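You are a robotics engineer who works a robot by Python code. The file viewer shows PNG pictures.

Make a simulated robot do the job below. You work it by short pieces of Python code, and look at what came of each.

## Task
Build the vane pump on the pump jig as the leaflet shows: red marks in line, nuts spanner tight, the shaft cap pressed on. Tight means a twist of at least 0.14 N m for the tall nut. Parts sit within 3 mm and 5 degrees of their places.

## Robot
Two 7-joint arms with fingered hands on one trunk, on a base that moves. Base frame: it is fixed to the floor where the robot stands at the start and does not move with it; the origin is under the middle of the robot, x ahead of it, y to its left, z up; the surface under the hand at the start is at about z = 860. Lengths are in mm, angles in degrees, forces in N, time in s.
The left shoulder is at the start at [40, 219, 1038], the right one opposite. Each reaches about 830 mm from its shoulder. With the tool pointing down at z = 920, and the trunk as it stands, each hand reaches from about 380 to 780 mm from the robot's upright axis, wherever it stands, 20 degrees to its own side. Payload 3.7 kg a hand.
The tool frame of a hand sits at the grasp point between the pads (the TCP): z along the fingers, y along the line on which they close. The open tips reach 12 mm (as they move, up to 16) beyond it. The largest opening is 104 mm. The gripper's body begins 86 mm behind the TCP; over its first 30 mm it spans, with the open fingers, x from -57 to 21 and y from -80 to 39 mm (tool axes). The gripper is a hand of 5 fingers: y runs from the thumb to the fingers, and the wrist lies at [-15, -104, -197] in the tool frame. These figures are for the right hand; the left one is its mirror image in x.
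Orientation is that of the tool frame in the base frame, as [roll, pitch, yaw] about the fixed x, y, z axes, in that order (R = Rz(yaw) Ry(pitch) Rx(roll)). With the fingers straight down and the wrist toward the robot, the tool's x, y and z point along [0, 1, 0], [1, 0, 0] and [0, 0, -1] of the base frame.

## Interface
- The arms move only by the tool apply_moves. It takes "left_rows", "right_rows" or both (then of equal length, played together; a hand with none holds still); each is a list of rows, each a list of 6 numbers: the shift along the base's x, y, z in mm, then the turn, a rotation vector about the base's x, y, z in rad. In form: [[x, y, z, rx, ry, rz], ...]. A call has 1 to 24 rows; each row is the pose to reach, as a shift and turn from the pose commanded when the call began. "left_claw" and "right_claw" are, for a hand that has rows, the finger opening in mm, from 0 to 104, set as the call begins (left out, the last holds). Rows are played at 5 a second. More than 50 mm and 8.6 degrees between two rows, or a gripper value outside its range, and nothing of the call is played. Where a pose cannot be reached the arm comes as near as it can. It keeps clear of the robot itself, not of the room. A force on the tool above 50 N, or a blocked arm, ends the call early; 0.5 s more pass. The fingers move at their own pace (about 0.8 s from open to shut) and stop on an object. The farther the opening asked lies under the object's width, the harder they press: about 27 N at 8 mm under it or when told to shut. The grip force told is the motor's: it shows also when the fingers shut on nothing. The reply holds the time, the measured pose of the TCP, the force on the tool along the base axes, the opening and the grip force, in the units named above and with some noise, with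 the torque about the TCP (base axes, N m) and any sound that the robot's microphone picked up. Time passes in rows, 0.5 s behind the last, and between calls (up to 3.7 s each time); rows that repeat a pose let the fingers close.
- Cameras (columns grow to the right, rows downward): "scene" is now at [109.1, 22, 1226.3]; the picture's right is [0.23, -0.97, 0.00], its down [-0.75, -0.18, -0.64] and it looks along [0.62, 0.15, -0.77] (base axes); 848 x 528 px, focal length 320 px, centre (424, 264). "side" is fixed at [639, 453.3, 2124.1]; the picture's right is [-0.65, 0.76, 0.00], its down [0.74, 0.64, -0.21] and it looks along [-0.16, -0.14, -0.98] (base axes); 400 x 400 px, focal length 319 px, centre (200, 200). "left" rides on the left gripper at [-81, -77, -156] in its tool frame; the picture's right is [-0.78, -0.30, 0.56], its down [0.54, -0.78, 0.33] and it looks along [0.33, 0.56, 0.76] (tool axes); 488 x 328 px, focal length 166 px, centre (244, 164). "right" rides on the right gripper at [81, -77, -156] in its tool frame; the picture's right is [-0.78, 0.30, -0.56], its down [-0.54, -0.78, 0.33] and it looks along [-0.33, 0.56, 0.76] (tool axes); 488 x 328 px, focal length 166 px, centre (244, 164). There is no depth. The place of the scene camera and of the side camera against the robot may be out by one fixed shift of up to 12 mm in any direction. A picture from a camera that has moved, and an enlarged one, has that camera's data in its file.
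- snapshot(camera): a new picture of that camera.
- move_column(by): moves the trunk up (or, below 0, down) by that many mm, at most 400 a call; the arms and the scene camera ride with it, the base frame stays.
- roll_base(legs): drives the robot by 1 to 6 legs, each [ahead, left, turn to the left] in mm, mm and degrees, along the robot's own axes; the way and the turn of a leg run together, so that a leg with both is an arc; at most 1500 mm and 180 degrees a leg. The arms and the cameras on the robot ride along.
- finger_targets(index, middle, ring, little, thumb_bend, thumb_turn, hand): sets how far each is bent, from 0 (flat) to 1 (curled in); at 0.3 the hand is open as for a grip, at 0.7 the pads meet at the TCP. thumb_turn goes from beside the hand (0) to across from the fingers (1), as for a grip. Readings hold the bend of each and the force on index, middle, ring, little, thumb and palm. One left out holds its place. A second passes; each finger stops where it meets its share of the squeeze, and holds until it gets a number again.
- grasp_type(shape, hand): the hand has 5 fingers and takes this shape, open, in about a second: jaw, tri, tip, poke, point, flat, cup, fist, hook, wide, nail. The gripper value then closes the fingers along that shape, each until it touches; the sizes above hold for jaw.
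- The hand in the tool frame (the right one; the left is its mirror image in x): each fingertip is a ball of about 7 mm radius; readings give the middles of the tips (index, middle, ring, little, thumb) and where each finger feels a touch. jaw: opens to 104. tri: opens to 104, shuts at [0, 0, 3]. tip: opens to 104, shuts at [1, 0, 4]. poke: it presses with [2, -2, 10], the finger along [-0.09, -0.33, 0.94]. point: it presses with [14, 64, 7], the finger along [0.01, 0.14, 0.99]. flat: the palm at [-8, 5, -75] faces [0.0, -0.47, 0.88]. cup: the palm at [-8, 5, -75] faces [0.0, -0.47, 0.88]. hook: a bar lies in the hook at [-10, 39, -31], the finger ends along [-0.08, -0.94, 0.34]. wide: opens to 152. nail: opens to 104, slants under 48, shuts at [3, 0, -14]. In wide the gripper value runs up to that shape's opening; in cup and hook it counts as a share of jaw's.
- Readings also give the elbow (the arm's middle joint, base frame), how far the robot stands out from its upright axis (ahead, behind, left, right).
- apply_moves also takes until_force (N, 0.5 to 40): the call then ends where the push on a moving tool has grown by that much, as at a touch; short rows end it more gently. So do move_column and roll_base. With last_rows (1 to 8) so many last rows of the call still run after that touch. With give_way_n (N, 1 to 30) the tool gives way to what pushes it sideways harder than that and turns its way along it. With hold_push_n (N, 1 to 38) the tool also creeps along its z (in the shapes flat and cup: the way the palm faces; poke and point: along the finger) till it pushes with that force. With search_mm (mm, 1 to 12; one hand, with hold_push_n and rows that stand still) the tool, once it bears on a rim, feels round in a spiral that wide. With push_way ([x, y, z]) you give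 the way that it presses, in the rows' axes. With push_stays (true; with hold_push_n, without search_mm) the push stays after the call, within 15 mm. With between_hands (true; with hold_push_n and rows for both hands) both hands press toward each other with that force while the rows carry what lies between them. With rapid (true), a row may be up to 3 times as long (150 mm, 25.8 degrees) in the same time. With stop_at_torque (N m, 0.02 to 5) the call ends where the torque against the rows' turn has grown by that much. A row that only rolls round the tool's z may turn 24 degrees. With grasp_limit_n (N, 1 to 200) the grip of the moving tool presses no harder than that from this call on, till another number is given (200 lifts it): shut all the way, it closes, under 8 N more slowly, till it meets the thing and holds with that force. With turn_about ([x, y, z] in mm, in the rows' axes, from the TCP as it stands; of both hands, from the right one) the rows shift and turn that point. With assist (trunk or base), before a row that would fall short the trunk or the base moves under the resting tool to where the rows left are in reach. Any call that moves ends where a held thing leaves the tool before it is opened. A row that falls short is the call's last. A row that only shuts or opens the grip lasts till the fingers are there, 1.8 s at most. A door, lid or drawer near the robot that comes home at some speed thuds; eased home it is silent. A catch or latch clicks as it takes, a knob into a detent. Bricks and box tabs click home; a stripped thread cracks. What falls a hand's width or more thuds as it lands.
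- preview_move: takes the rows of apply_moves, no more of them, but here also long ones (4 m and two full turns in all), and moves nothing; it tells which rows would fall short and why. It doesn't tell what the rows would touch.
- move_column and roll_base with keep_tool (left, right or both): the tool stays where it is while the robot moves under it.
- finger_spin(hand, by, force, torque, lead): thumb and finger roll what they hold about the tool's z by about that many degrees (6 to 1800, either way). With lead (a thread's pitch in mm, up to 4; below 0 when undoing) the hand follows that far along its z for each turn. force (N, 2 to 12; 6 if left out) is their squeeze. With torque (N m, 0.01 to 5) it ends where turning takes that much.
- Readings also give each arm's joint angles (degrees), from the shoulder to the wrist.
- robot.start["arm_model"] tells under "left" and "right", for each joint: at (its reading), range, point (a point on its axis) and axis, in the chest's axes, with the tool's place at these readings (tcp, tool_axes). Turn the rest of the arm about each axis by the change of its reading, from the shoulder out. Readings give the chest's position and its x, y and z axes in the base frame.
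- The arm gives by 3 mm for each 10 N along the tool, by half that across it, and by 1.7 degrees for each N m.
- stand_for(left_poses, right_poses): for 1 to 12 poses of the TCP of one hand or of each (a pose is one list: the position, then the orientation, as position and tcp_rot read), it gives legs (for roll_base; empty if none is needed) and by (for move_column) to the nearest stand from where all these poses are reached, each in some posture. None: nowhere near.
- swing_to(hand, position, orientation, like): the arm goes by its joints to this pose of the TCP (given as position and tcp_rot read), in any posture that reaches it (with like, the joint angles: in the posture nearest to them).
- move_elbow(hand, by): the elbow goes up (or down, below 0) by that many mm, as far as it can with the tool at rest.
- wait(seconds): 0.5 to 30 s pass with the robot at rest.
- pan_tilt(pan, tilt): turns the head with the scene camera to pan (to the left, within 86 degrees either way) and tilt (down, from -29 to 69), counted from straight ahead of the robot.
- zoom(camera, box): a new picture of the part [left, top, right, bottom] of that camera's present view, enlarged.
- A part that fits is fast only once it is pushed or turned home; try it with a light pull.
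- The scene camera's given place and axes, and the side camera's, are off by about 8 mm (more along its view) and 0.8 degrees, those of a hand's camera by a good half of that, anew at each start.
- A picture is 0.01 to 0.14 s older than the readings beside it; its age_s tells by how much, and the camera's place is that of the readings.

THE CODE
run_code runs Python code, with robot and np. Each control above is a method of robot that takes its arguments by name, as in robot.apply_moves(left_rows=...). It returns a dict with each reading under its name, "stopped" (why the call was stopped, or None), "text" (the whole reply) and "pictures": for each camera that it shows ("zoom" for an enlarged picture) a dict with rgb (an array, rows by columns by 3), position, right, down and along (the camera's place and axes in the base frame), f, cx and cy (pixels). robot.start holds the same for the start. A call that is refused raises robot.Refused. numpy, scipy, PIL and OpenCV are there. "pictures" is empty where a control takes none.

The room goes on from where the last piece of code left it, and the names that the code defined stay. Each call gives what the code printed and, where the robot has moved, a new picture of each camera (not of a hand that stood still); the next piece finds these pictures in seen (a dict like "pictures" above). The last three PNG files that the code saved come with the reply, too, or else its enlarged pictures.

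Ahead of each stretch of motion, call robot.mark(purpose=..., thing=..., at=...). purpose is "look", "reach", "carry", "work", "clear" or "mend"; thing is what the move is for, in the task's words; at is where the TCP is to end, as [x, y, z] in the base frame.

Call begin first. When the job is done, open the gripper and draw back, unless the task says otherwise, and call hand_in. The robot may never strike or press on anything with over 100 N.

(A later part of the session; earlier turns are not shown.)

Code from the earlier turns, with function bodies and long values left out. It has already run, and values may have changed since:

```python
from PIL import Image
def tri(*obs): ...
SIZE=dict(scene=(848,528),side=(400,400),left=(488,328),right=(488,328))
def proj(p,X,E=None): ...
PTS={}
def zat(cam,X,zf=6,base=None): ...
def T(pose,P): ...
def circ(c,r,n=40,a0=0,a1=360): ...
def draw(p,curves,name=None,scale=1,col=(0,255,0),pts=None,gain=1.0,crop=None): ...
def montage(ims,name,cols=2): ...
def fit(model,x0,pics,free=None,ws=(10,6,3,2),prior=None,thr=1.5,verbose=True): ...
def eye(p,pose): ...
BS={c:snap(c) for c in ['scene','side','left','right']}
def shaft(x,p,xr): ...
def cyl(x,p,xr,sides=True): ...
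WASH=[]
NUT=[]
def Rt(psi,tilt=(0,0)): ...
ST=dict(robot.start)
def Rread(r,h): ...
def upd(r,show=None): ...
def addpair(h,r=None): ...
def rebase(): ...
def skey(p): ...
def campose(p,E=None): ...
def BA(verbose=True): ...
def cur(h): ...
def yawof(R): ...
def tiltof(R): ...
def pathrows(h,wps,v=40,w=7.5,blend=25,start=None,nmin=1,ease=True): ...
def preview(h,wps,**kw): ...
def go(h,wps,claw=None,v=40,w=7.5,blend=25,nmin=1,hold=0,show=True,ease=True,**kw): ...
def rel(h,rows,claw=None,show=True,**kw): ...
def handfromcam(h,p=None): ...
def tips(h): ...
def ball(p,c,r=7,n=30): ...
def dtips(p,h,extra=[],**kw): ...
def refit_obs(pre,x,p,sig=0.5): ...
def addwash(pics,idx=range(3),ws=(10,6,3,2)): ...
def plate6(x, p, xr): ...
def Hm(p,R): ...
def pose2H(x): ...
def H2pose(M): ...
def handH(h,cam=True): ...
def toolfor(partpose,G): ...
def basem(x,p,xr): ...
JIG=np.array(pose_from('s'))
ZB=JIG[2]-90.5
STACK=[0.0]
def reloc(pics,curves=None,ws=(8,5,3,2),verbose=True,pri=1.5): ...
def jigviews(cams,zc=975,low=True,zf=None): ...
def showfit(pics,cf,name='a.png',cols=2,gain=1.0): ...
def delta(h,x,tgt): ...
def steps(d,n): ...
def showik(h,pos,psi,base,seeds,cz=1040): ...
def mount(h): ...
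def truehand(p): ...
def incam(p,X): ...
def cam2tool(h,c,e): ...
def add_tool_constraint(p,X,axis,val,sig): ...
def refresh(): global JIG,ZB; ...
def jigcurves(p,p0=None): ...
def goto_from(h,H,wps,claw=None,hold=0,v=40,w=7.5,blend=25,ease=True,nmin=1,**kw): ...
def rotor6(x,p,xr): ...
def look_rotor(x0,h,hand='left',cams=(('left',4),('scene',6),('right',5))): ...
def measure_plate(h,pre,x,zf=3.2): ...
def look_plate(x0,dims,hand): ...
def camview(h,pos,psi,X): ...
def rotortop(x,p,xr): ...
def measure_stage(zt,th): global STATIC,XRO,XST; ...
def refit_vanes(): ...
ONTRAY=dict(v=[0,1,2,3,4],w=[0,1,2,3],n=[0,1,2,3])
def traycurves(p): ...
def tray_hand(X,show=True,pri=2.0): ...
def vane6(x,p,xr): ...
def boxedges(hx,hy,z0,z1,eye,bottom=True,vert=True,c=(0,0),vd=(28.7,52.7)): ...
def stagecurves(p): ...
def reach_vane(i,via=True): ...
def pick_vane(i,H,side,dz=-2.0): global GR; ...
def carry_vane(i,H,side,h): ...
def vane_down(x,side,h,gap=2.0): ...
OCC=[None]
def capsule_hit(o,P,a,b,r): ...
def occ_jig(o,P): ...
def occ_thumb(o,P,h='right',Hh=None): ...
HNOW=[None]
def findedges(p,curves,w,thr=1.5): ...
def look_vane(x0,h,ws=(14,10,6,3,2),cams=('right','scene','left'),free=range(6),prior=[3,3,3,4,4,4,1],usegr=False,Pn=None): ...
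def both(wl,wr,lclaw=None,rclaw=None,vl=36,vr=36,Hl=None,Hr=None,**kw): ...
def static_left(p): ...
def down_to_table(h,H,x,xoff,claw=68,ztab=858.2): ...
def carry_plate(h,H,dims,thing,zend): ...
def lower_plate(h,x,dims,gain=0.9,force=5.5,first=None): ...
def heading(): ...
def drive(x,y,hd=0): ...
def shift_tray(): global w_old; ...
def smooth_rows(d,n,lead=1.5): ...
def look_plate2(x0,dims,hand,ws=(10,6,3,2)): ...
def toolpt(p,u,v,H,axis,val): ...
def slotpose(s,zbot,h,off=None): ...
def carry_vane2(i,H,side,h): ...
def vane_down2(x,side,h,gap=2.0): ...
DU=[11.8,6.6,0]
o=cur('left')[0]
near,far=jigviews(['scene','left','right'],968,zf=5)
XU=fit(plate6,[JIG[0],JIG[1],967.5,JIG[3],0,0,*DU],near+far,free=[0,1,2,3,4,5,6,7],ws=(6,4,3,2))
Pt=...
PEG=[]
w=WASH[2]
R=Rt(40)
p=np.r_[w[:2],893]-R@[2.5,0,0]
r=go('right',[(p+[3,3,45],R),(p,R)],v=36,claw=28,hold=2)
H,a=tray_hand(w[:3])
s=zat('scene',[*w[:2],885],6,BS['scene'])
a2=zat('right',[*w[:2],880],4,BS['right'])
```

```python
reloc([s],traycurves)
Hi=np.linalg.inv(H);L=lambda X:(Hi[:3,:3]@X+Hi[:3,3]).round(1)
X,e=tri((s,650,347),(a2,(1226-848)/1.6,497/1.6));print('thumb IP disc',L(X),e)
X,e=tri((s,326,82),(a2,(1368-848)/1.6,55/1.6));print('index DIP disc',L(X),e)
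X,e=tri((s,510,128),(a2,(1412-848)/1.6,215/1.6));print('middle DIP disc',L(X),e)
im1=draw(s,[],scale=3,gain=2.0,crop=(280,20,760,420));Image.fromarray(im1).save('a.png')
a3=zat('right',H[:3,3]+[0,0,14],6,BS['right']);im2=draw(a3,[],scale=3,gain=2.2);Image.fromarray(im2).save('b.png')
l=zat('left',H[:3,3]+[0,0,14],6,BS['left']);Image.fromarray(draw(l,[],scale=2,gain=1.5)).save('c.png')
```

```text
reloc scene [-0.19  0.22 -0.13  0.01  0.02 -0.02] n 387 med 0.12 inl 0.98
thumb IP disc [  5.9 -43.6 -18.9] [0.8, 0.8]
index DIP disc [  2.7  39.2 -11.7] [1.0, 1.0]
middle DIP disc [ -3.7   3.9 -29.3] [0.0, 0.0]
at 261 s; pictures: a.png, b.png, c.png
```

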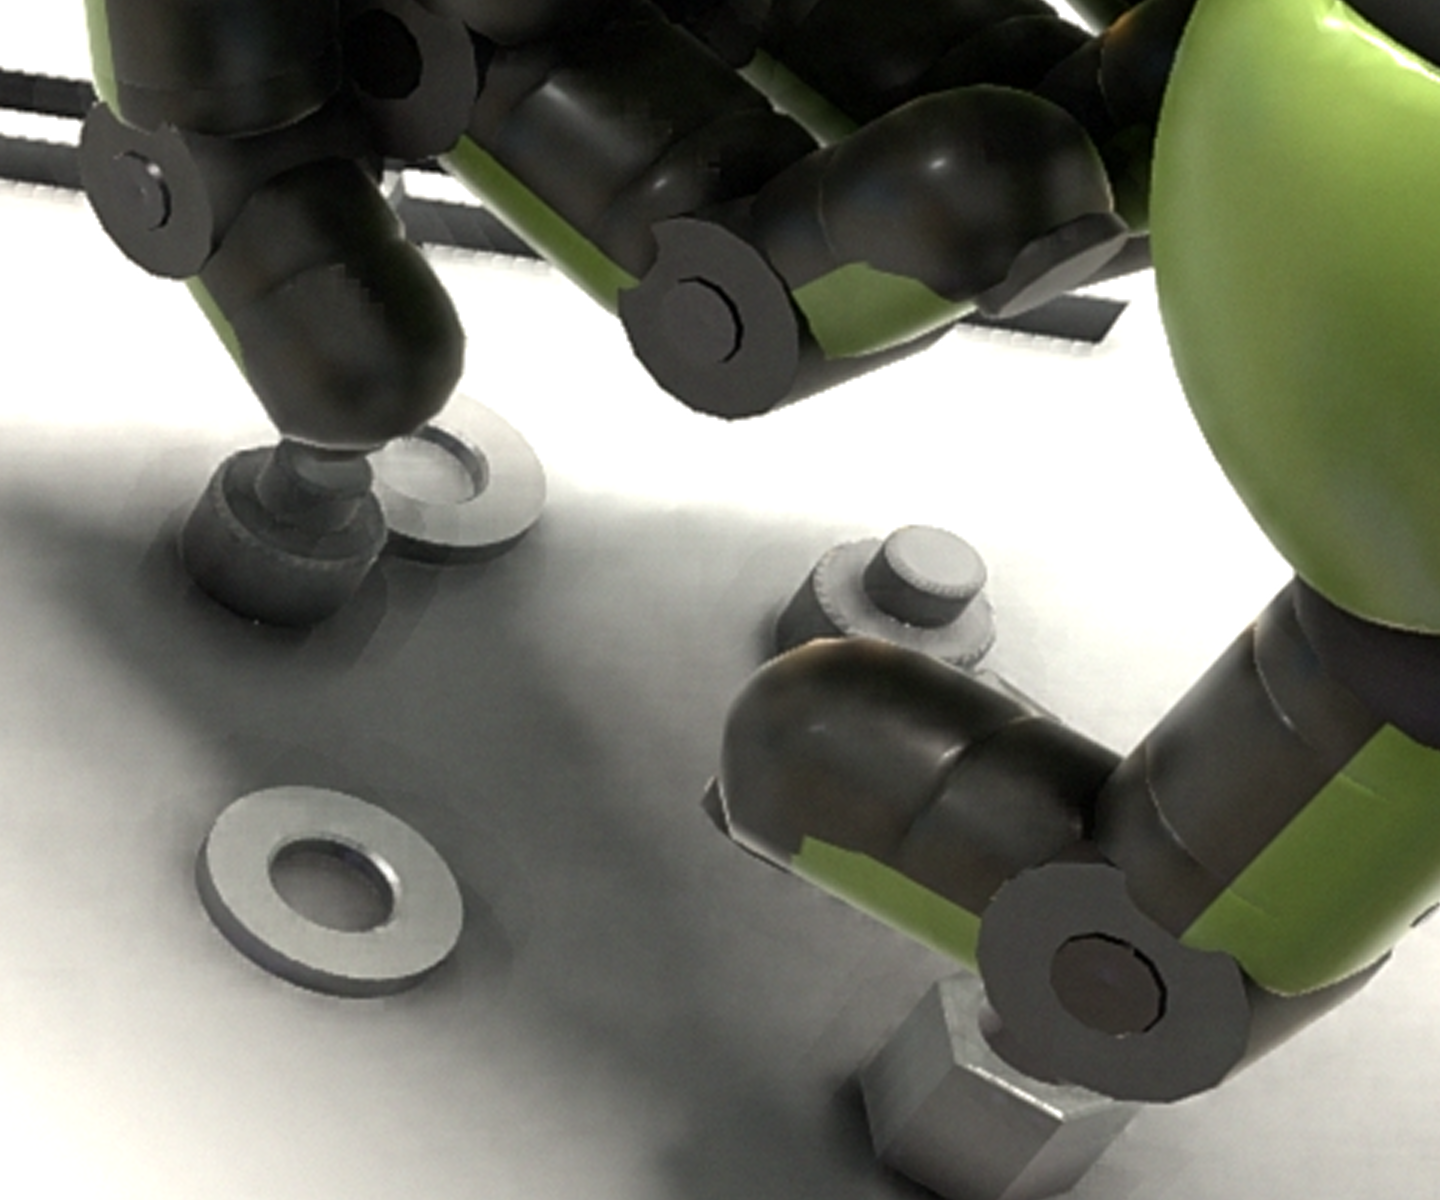

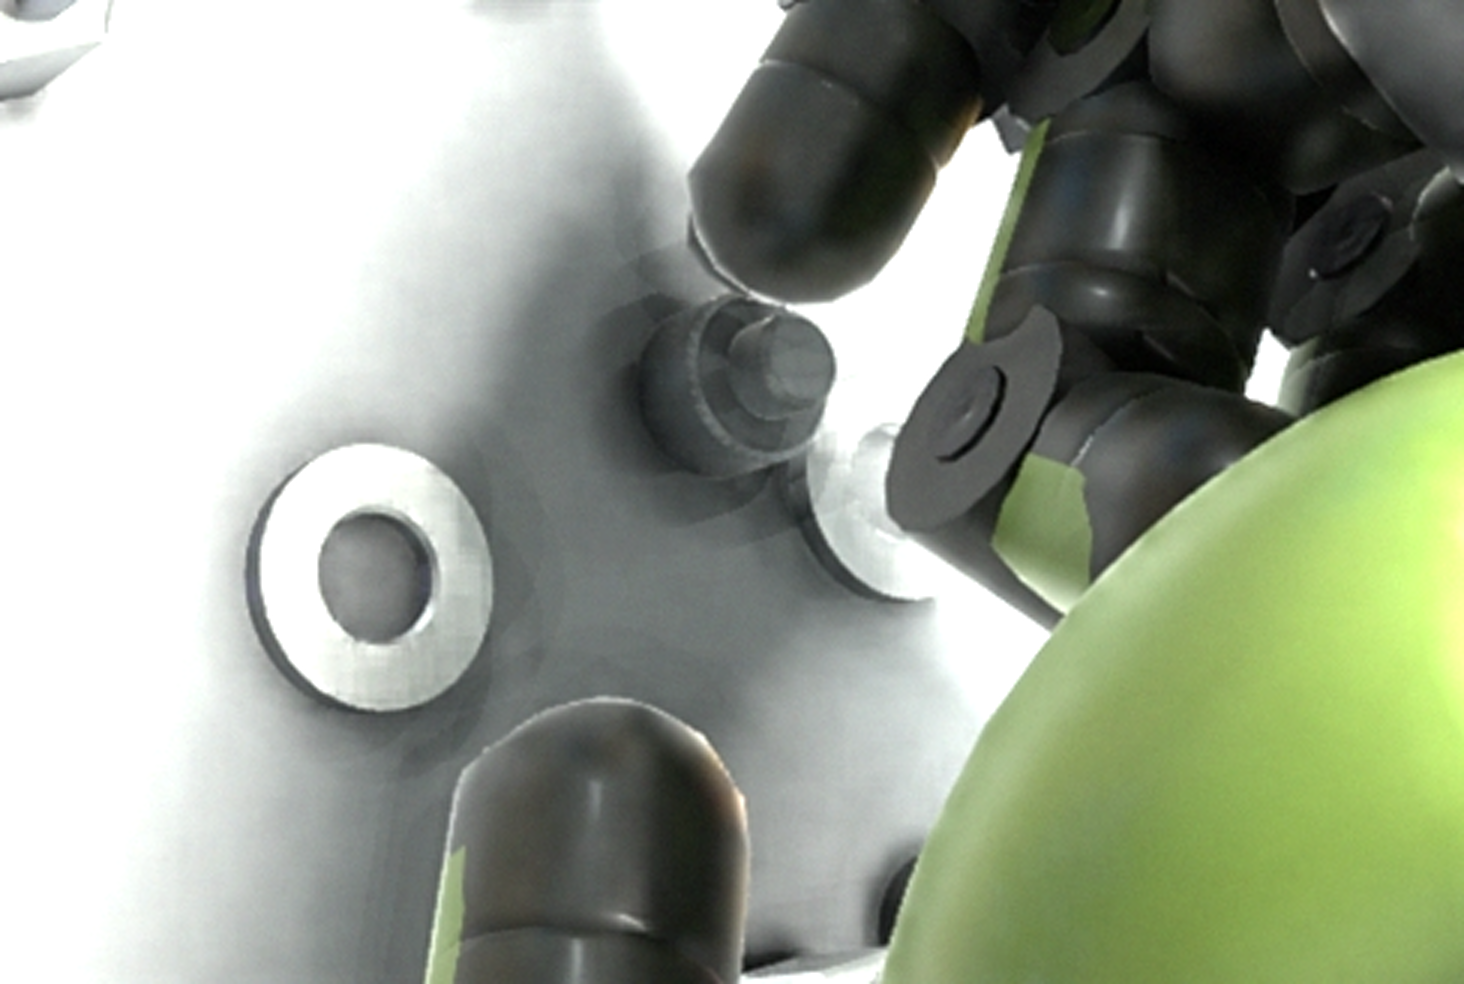

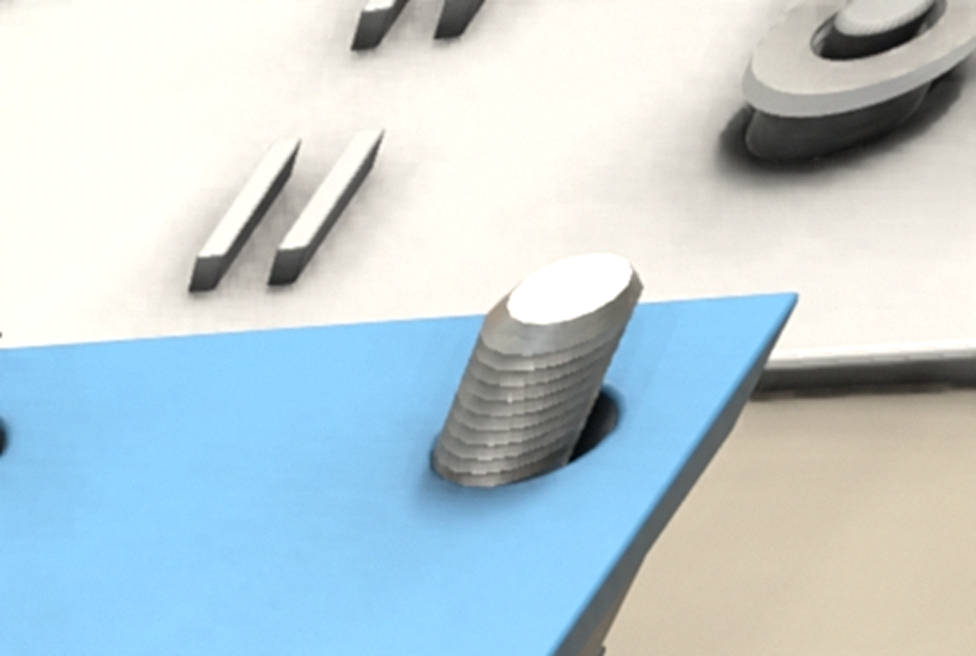

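```python
def occ_nail(o,P,h='right',Hh=None):
    Hh=Hh if Hh is not None else HNOW[0];tp=np.array(ST[h+'_fingertips']);s=1 if h=='right' else -1
    W=lambda q:Hh[:3,:3]@q+Hh[:3,3]
    t=tp[4];ip=t+[-4*s,-22,-4];m=capsule_hit(o,P,W(t),W(ip),8.2)|capsule_hit(o,P,W(ip),W(ip+[-5*s,0,-45]),11)
    t=tp[0];m|=capsule_hit(o,P,W(t),W(t+[-2*s,18,-6]),7.5)
    return m
R=Rt(40);p=np.r_[w[:2],866]-R@[2.2,-0.2,0]
r=goto_from('right',H,[(p+[0,0,8],R),(p,R)],v=14,show=False)
H,a=tray_hand(w[:3],False);e=p-H[:3,3];print('err',-e);e=np.where(np.abs(e)>0.6,e*0.8,0)
r=rel('right',[[e[0],e[1],-z] for z in(2,3.5,5,6,7,8,9,10,11)],until_force=2.0);print(r['right_fingertips'],r.get('right_touch'))
H,a=tray_hand(w[:3],False)
s=zat('scene',[*w[:2],875],6,BS['scene'])
montage([draw(s,[],scale=2,gain=1.7,crop=(224,100,624,428)),draw(a,[],scale=2,gain=1.7)],'a.png')
```

```text
right joints allow a turn about the tool's z of: [160.0, -200.0]
reloc right [-0.55 -0.88  0.17  0.03 -0.02 -0.03] n 302 med 0.18 inl 0.92
hand [ 293.53 -147.56  864.73] 39.94 [0.03 0.01] read [294.5, -148.6, 864.6]
err [ 0.95 -0.94 -1.27]
right pos [294.1, -145.5, 858.8] rot [180.0, 0.0, 129.9] F [-0.3, -1.0, 2.5] Tq [0.07, 0.01, -0.01] w 27.2 gf 0.0 ff [2.1, 0.1, 0.1, 0.0, 0.0, 0.0]
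STOPPED: stopped in row 8 (right hand): the force on the tool changed by as much as was asked; the commanded pose now lies on the row's line, as far along as the tool got
right joints allow a turn about the tool's z of: [160.0, -200.0] | stopped in row 8 (right hand): the force on the tool changed by as much as was asked; the commanded pose now lies on the row's line, as far along as the tool got
[[2.8, 21.4, -14.4], [-9.2, -4.3, -46.6], [-24.5, -7.4, -55.6], [-37.4, -8.0, -61.2], [2.1, -22.0, -14.7]] [[5.8, 17.2, -7.3], None, None, None, None]
reloc right [-0.11 -0.37 -0.38  0.03 -0.02  0.08] n 305 med 0.18 inl 0.93
hand [ 293.32 -145.54  857.98] 39.98 [ 0.08 -0.08] read [294.1, -145.5, 858.8]
at 265 s; pictures: scene, right, side, a.png
```

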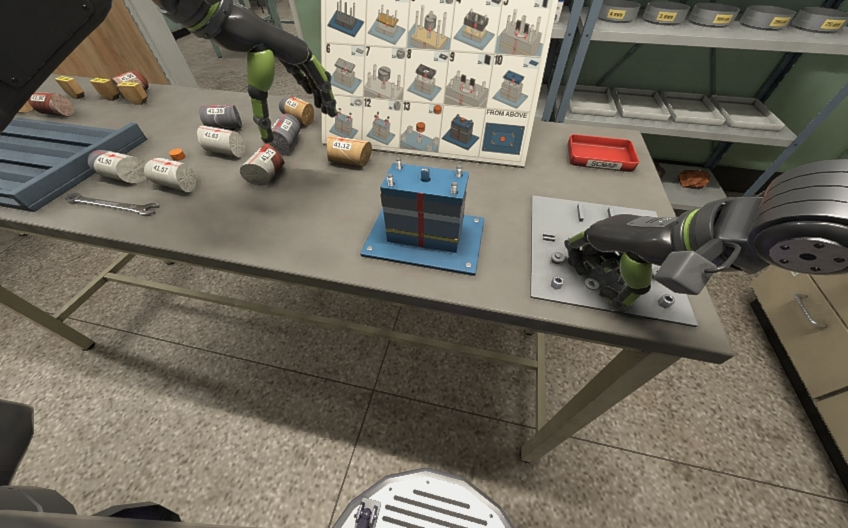

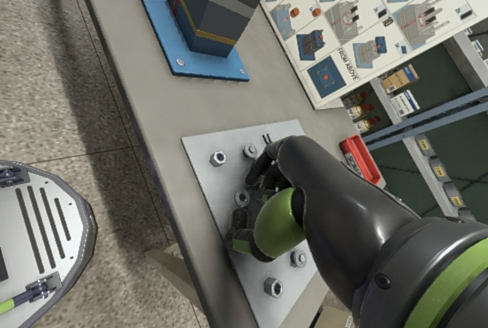

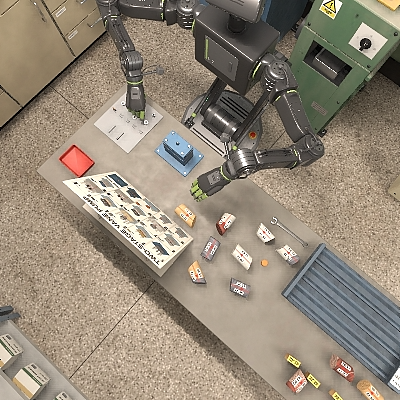

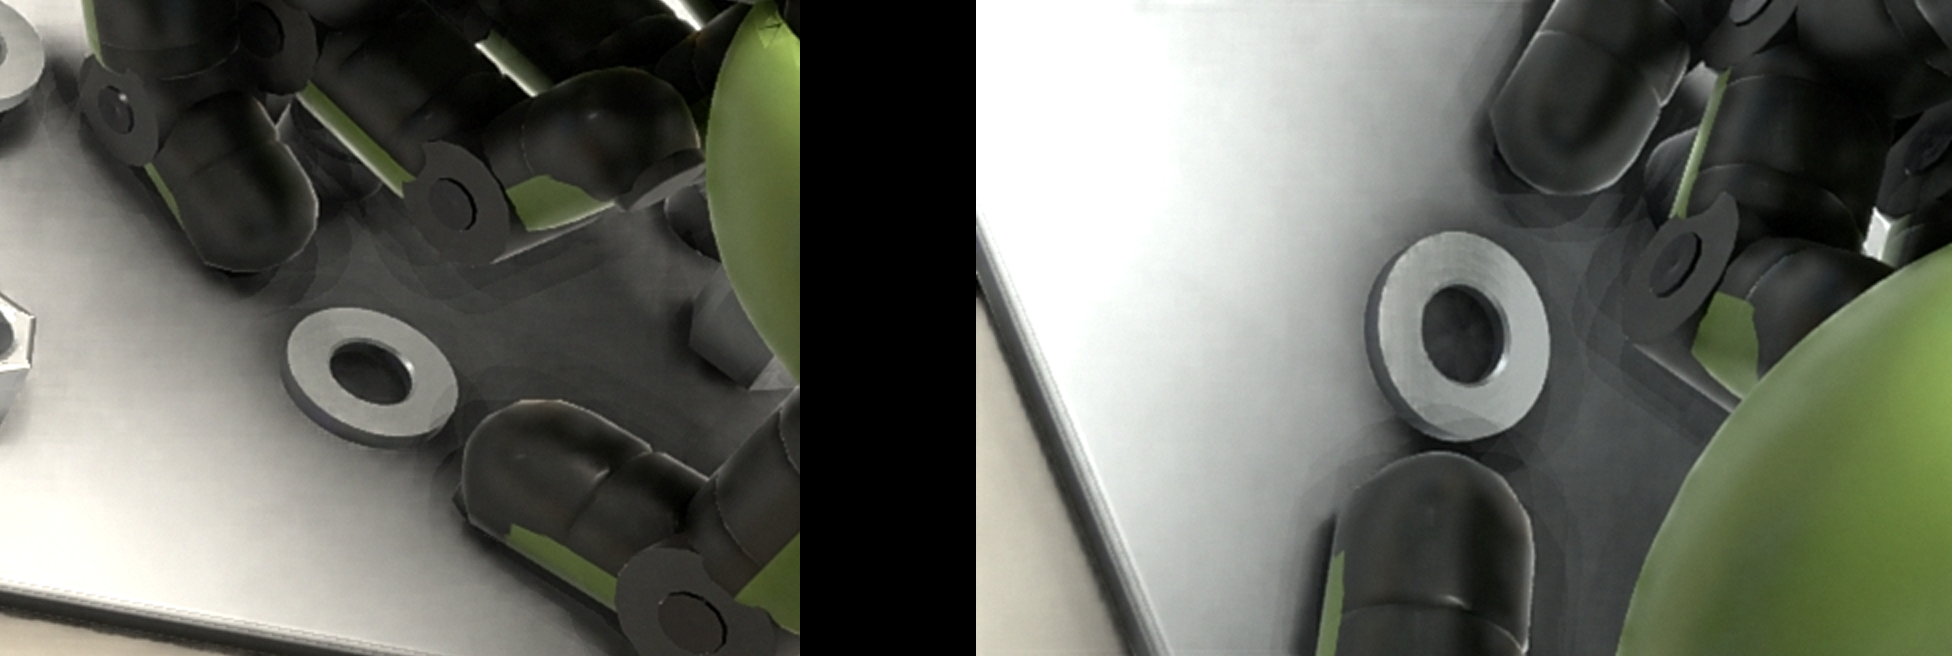

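```python
r=rel('right',[[0,0,0]]*4,claw=0,grasp_limit_n=5,hold_push_n=3);print(r['right_fingertips'],r.get('right_touch'))
ONTRAY['w'].remove(2)
H,a=tray_hand(w[:3],False)
s=zat('scene',[*w[:2],875],6,BS['scene']);reloc([s],traycurves)
def washer6(x,p,xr):
    e=eye(p,[*xr[:3],0,xr[3],xr[4]]);an=np.degrees(np.arctan2(e[1],e[0]))
    cs=[circ((0,0,0),9.0,48),circ((0,0,0),4.72,32),circ((0,0,-2.4),9.0,20,an-60,an+60)]
    return [T([*x[:3],0,x[3],x[4]],c) for c in cs]
HNOW[0]=H;OCC[0]=occ_nail
try: xw=fit(washer6,[*w[:3],0,0],[a,s],ws=(14,10,6,3,2))
finally: OCC[0]=None
GR=np.linalg.inv(H)@pose2H([*xw[:3],0,*xw[3:]]);print(GR[:3,3],GR[:3,2])
montage([draw(s,washer6(xw,s,xw),scale=2,gain=1.7,crop=(224,100,624,428)),draw(a,washer6(xw,a,xw),scale=2,gain=1.7)],'a.png')
```

```text
right pos [292.2, -146.5, 859.8] rot [-180.0, -0.2, 130.0] F [-0.6, 0.0, 3.2] Tq [0.01, -0.01, 0.05] w 12.1 gf 5.1 ff [6.8, 0.0, 0.0, 0.1, 6.6, 0.1]
right joints allow a turn about the tool's z of: [160.0, -200.0]
[[3.0, 13.1, -13.7], [-8.7, -4.4, -55.6], [-25.0, -7.0, -62.4], [-35.7, -7.0, -67.8], [3.5, -14.9, -15.2]] [[2.4, 7.7, -8.1], None, None, None, [4.8, -10.4, -7.6]]
reloc right [-1.01 -0.48 -0.16  0.01 -0.03 -0.03] n 190 med 0.22 inl 0.9
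hand [ 292.24 -146.61  858.42] 40.01 [0.08 0.15] read [292.2, -146.5, 859.8]
reloc scene [-0.15  0.17 -0.13  0.    0.   -0.01] n 242 med 0.16 inl 0.96
fit [ 289.51 -146.06  866.89   -0.38   -0.13] n 99 med 0.09 inl 0.95
[ 2.2  -1.74 -8.46] [ 0.01  0.   -1.  ]
at 267 s; pictures: scene, right, side, a.png
```

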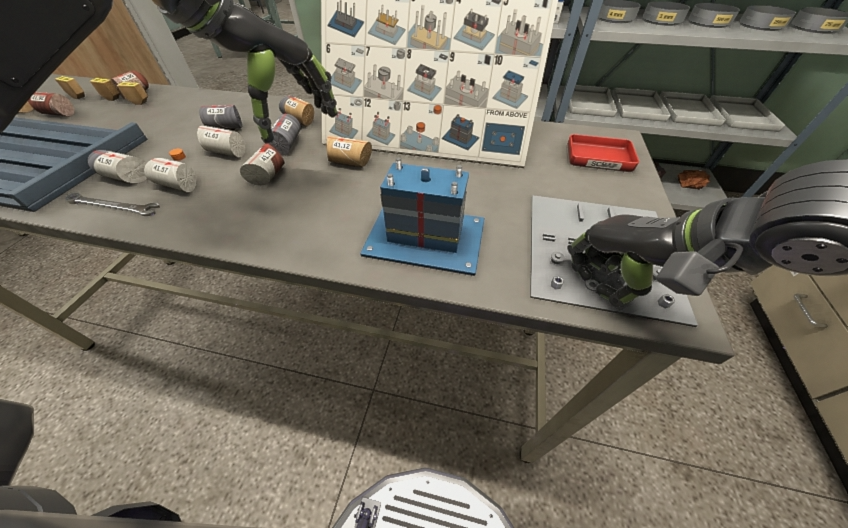

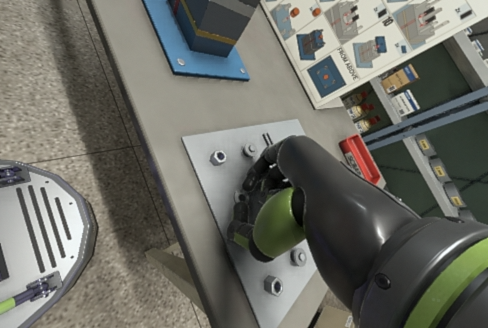

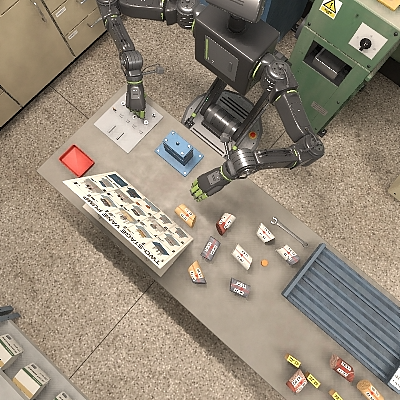

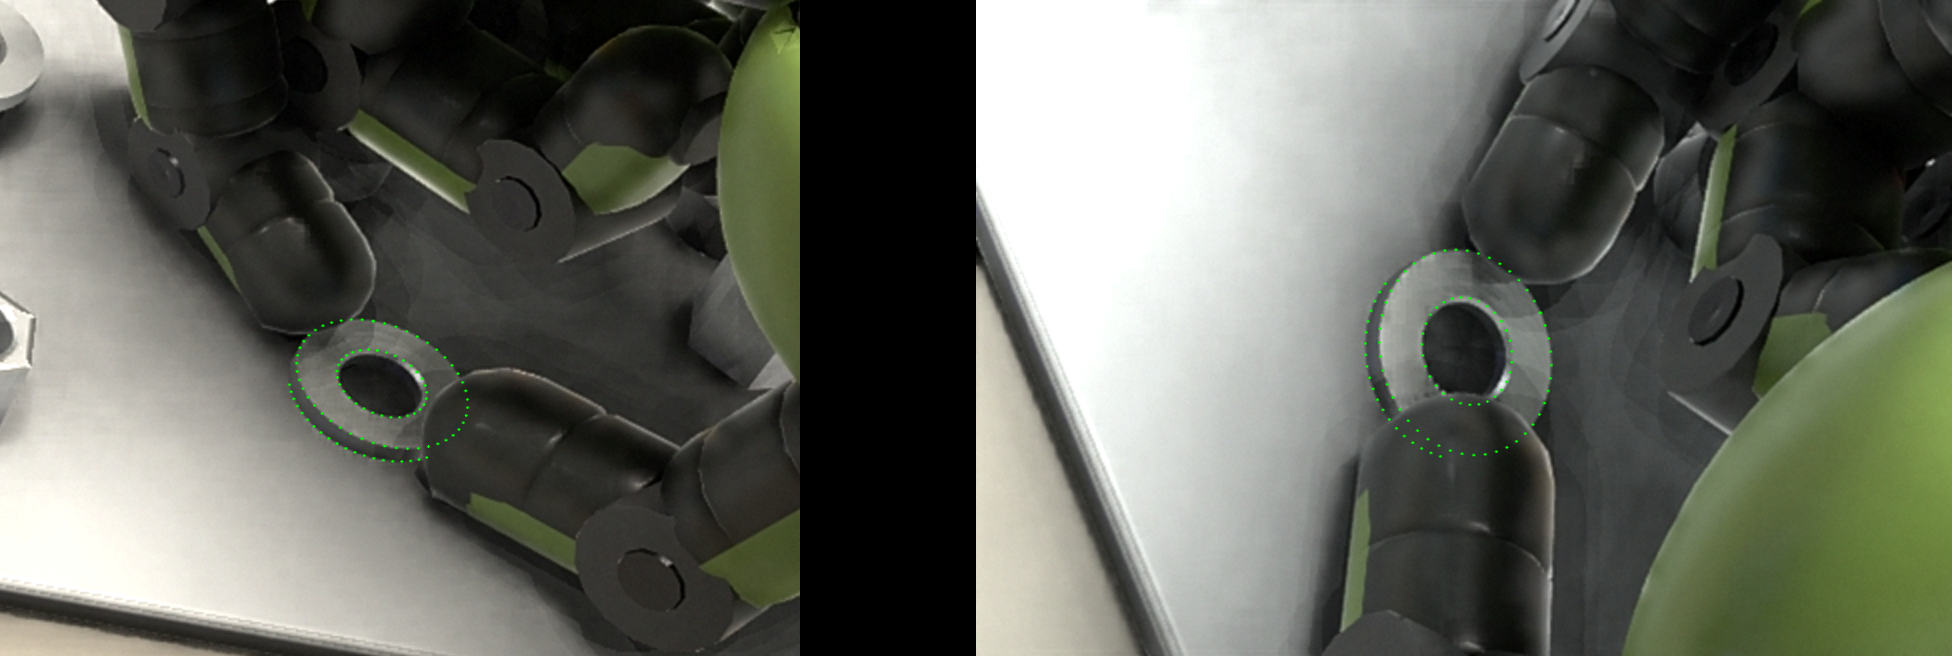

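```python
STUD={k:PTS['s'+k].copy() for k in('NL','NR','FL','FR')};print(STUD)
robot.mark(purpose='carry',thing='washer',at=[float(STUD['FL'][0]),float(STUD['FL'][1]),962.0])
r=rel('right',[[0,0,z] for z in(4,12,20,28,36)]);print(r['right_fingertips'],r.get('right_touch'))
def see_washer(cams=('right','scene'),ref=traycurves,ws=(10,6,3,2),zf=6):
    global GR
    rebase();H=handH('right');c=(H@GR)[:3,3]
    P=[zat(k,c,zf,BS[k]) for k in cams]
    if ref is traycurves: far=[zat('right',[320,-150,870],2.5,BS['right']),zat('scene',[320,-150,870],4,BS['scene'])]
    else: far=[zat(k,[JIG[0],JIG[1],945],z,BS[k]) for k,z in(('right',2.5),('scene',4.5),('left',2.5)) if k in cams]
    reloc(P+far,ref,verbose=False);H=truehand(P[0]);HNOW[0]=H
    q=H@GR;z=q[:3,2];x0=[*q[:3,3],np.degrees(-z[1]),np.degrees(z[0])]
    OCC[0]=occ_nail
    try: xw=fit(washer6,x0,P,ws=ws,prior=[2,2,2,6,6])
    finally: OCC[0]=None
    GR=np.linalg.inv(H)@pose2H([*xw[:3],0,*xw[3:]]);print('hand',H[:3,3],'in tool',GR[:3,3],GR[:3,2])
    ims=[]
    for p in P:
        u=proj(p,xw[:3]);W,Hh=SIZE[p['cam']];w_=156
        l=int(np.clip(u[0]-w_,0,W-2*w_));t=int(np.clip(u[1]-w_,0,Hh-2*w_))
        ims.append(draw(p,washer6(xw,p,xw)+[circ(s,3,20) for s in STUD.values()],scale=2,gain=1.4,crop=(l,t,l+2*w_,t+2*w_)))
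    montage(ims,'a.png',3)
    return xw,H,P
xw,H,P=see_washer()
```

```text
{'NL': array([314.69, 135.09, 980.11]), 'NR': array([314.86,  53.01, 980.11]), 'FL': array([352.71, 135.16, 980.1 ]), 'FR': array([352.89,  53.12, 980.08])}
right pos [293.2, -145.8, 893.8] rot [-179.9, -0.1, 130.0] F [-0.5, 0.1, -0.1] Tq [-0.02, 0.03, -0.02] w 11.5 gf 4.9 ff [5.3, 0.1, 0.0, 0.0, 4.9, 0.0]
right joints allow a turn about the tool's z of: [140.0, -200.0]
[[2.8, 13.4, -12.9], [-8.9, -3.0, -57.6], [-24.7, -6.2, -64.0], [-37.4, -6.7, -68.7], [3.5, -14.9, -15.2]] [[3.0, 8.1, -8.0], None, None, None, [4.3, -9.4, -7.3]]
fit [ 289.16 -144.54  901.41   -0.09    0.76] n 104 med 0.34 inl 0.92
hand [ 292.04 -145.24  892.96] in tool [ 2.39 -1.76 -8.45] [-0.01  0.01 -1.  ]
at 268 s; pictures: scene, right, side, a.png
```

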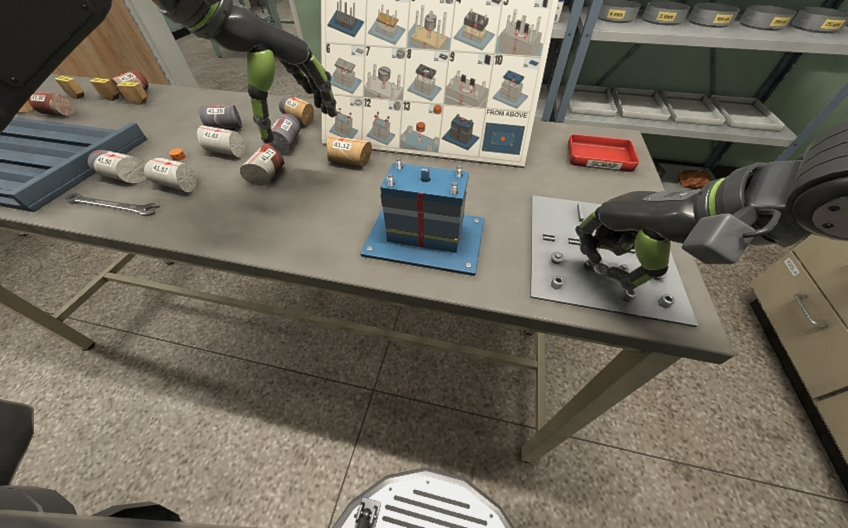

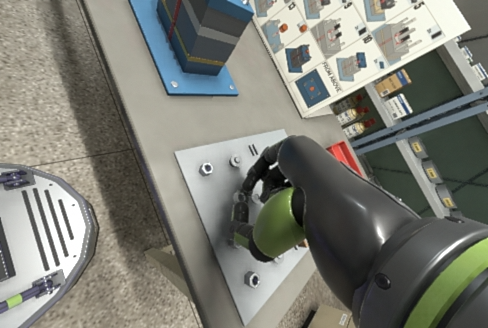

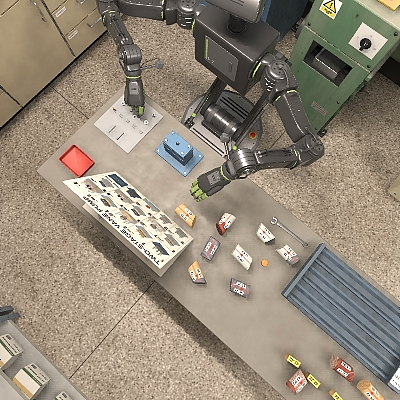

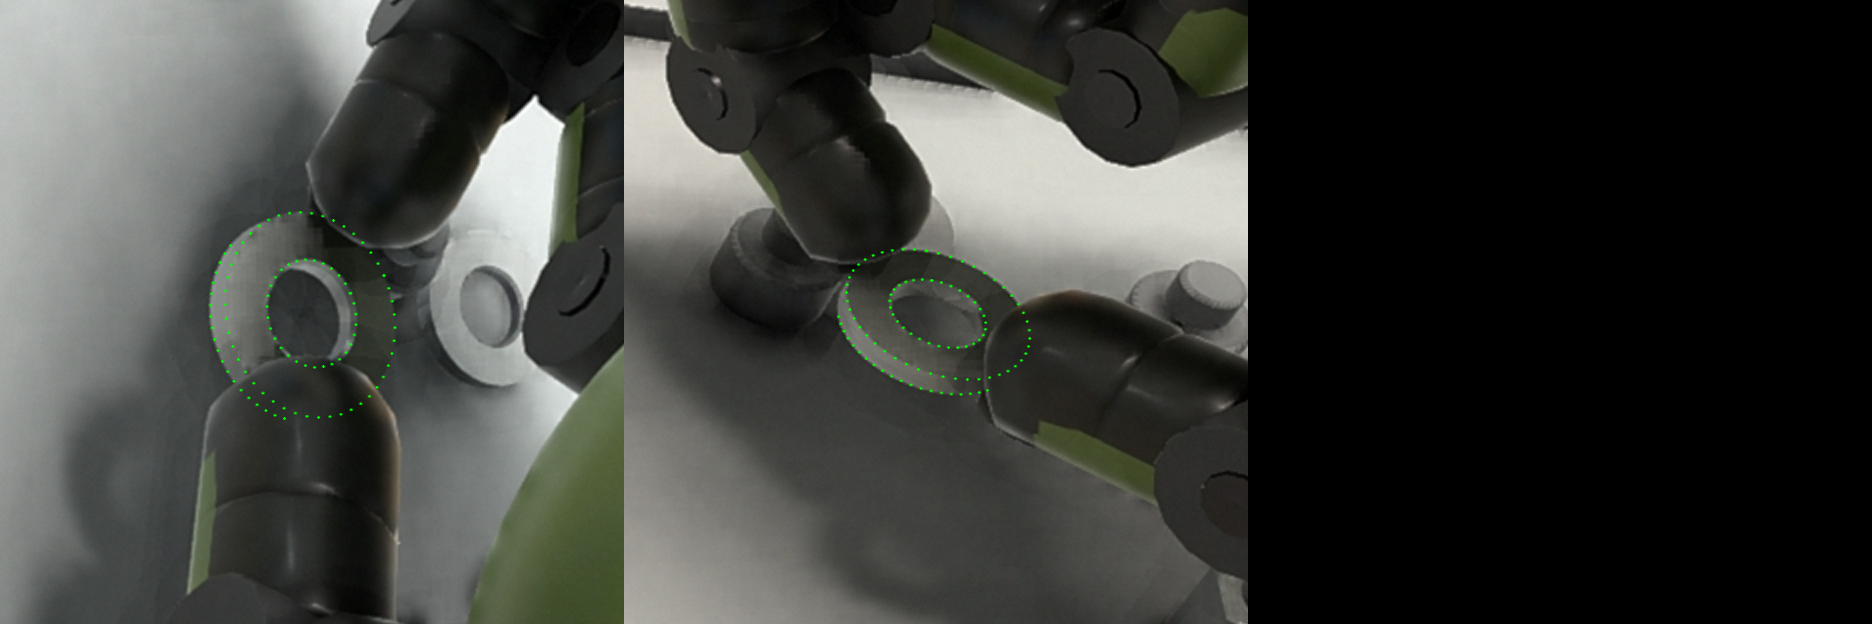

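```python
def topcurves(p): 
    return jigcurves(p)+plate6(XU,p,XU)+shaft([JIG[0],JIG[1],ZB,JIG[3],3,5,92.3,1.26,1.5],p,[JIG[0],JIG[1],ZB,JIG[3]])[-4:]
PSI={'FL':30,'NL':38,'FR':35,'NR':37}
def carry_washer(k,H,gap=3.0,pre=[]):
    s=STUD[k];R=Rt(PSI[k]);p=np.r_[s[:2],s[2]+gap+2.4]-R@GR[:3,3];o=H[:3,3]
    robot.mark(purpose='carry',thing='washer',at=[float(p[0]),float(p[1]),961.0])
    wps=pre+[((o[0]+8,min(o[1]+60,-80),955),None),((p[0]-5,-15,992),R),((p[0],p[1]-12,992),R),(p,R)]
    r=goto_from('right',H,wps,v=28,hold=1);print(r['right_fingertips'],r.get('right_touch'));addpair('right')
    xw,H,P=see_washer(('right','scene','left'),topcurves);print('offset',xw[:2]-s[:2],'gap',xw[2]-2.4-s[2])
    return xw,H,P
xw,H,P=carry_washer('FL',H)
```

```text
right pos [357.5, 132.6, 976.6] rot [179.7, 0.0, 120.4] F [0.1, -0.4, 0.6] Tq [0.01, -0.01, 0.0] w 11.5 gf 5.3 ff [5.2, 0.0, 0.0, 0.1, 5.0, 0.0]
right joints allow a turn about the tool's z of: [70.0, -90.0]
[[2.8, 13.4, -12.9], [-8.9, -3.0, -57.6], [-25.1, -4.7, -64.5], [-37.4, -6.7, -68.7], [1.0, -15.1, -15.8]] [[3.0, 8.5, -6.5], None, None, None, [2.7, -9.9, -7.7]]
fit [354.82 133.68 985.23   0.39   2.22] n 132 med 0.25 inl 0.94
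hand [357.41 132.85 976.78] in tool [ 2.04 -1.79 -8.45] [-0.02  0.03 -1.  ]
offset [ 2.11 -1.48] gap 2.724838753926292
at 271 s; pictures: scene, right, side, a.png
```

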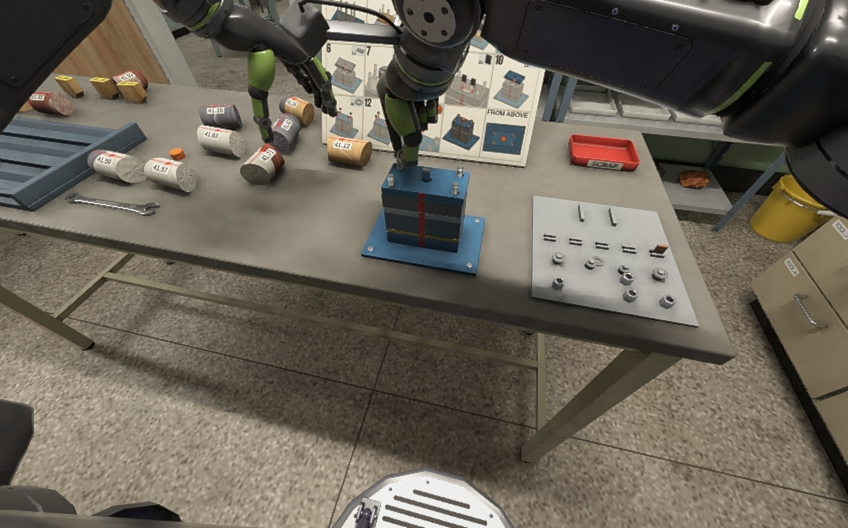

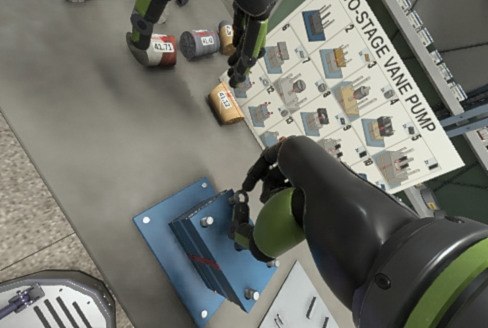

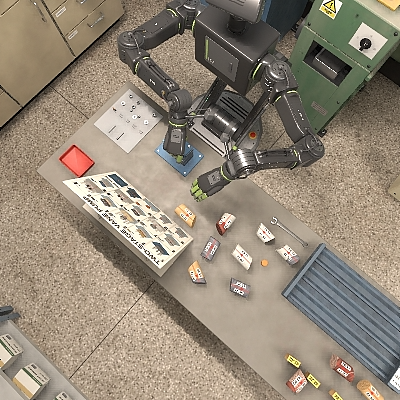

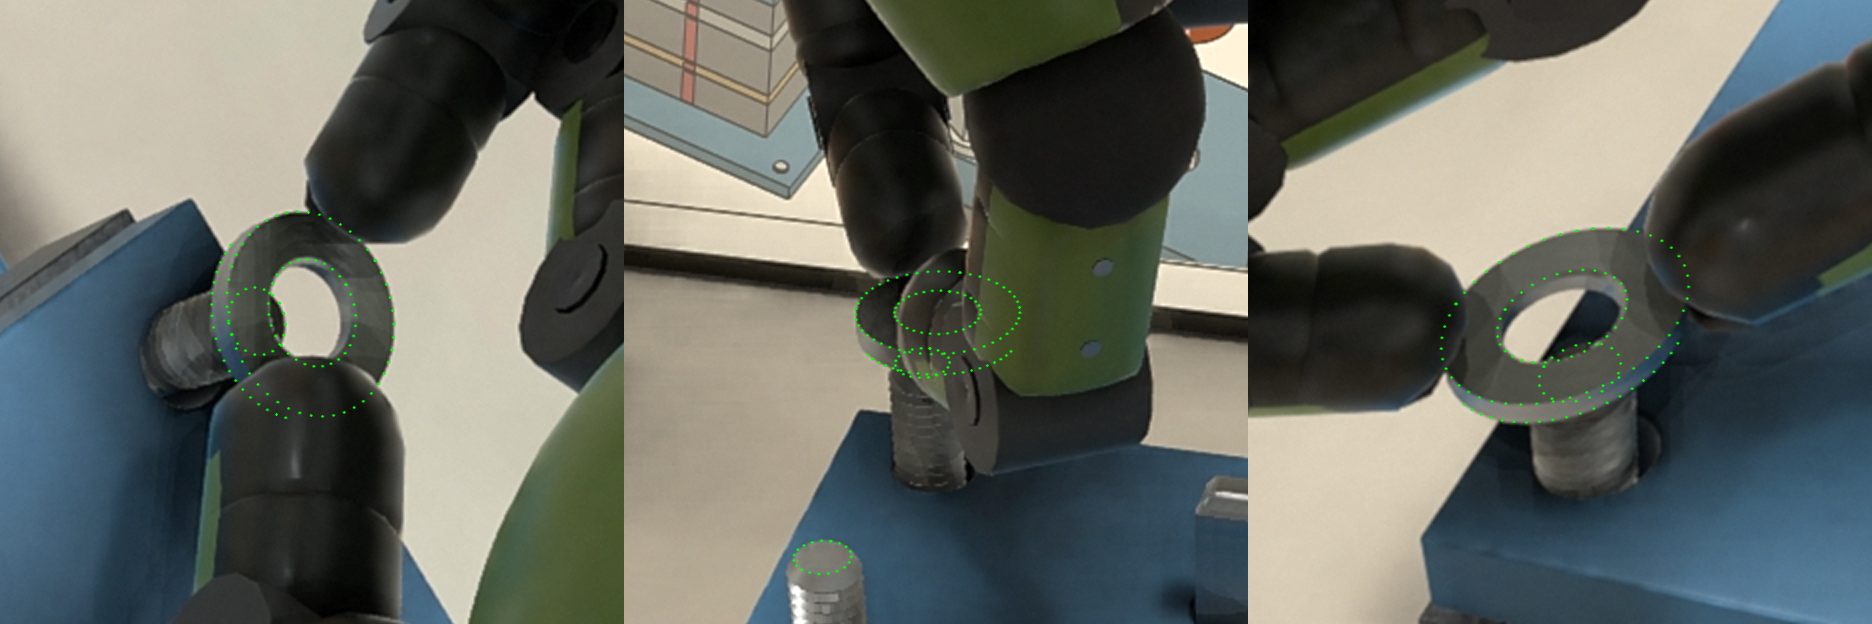

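```python
def centre_washer(k,xw,tol=0.9):
    s=STUD[k];H=P=None
    for it in range(3):
        e=s[:2]-xw[:2];g=xw[2]-2.4-s[2]
        if np.linalg.norm(e)<tol: break
        dz=-(g-1.3)*0.7
        r=rel('right',[[e[0]*0.95,e[1]*0.95,dz]]*2,show=False)
        xw,H,P=see_washer(('right','scene','left'),topcurves,ws=(6,3,2));print('offset',xw[:2]-s[:2],'gap',xw[2]-2.4-s[2])
    return xw
def lower_washer(k,xw):
    s=STUD[k];e=(s[:2]-xw[:2])*0.7;g=xw[2]-2.4-s[2];D=xw[2]-2.4-XU[2]
    zs=[g*0.5,g+0.7,g+2.2,g+4.5,g+7,g+9.5,D-1.7,D-0.6,D+0.5,D+1.5]
    r=rel('right',[[e[0],e[1],-z] for z in zs],until_force=1.8);print(r['right_fingertips'],r.get('right_touch'))
    xw,H,P=see_washer(('right','scene','left'),topcurves,ws=(6,3,2));print('offset',xw[:2]-s[:2],'over cover',xw[2]-2.4-XU[2])
    return xw
xw=centre_washer('FL',xw)
if np.linalg.norm(xw[:2]-STUD['FL'][:2])<0.9: xw=lower_washer('FL',xw)
```

```text
right joints allow a turn about the tool's z of: [70.0, -100.0]
fit [352.08 135.01 983.43   0.48   1.9 ] n 122 med 0.23 inl 0.92
hand [354.76 134.07 974.86] in tool [ 2.19 -1.81 -8.56] [-0.02  0.03 -1.  ]
offset [-0.63 -0.15] gap 0.9210511981586933
right pos [355.1, 133.8, 966.0] rot [179.7, 0.0, 120.4] F [0.2, 1.1, 0.2] Tq [-0.03, -0.02, 0.03] w 11.4 gf 4.6 ff [6.2, 0.0, 0.1, 0.0, 6.0, 0.1]
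STOPPED: stopped in row 8 (right hand): the force on the tool changed by as much as was asked; the commanded pose now lies on the row's line, as far along as the tool got
right joints allow a turn about the tool's z of: [70.0, -100.0] | stopped in row 8 (right hand): the force on the tool changed by as much as was asked; the commanded pose now lies on the row's line, as far along as the tool got
[[4.0, 13.2, -12.9], [-8.9, -3.0, -57.6], [-25.1, -4.7, -64.5], [-37.4, -6.7, -68.7], [1.0, -15.1, -15.8]] [[3.5, 8.1, -6.7], None, None, None, [2.5, -9.6, -7.7]]
fit [352.56 134.47 973.56  -0.43   1.86] n 106 med 0.26 inl 0.96
hand [355.19 133.54 965.13] in tool [ 2.14 -1.78 -8.43] [-0.01  0.03 -1.  ]
offset [-0.15 -0.69] over cover 3.7859567898245814
at 275 s; pictures: scene, right, side, a.png
```

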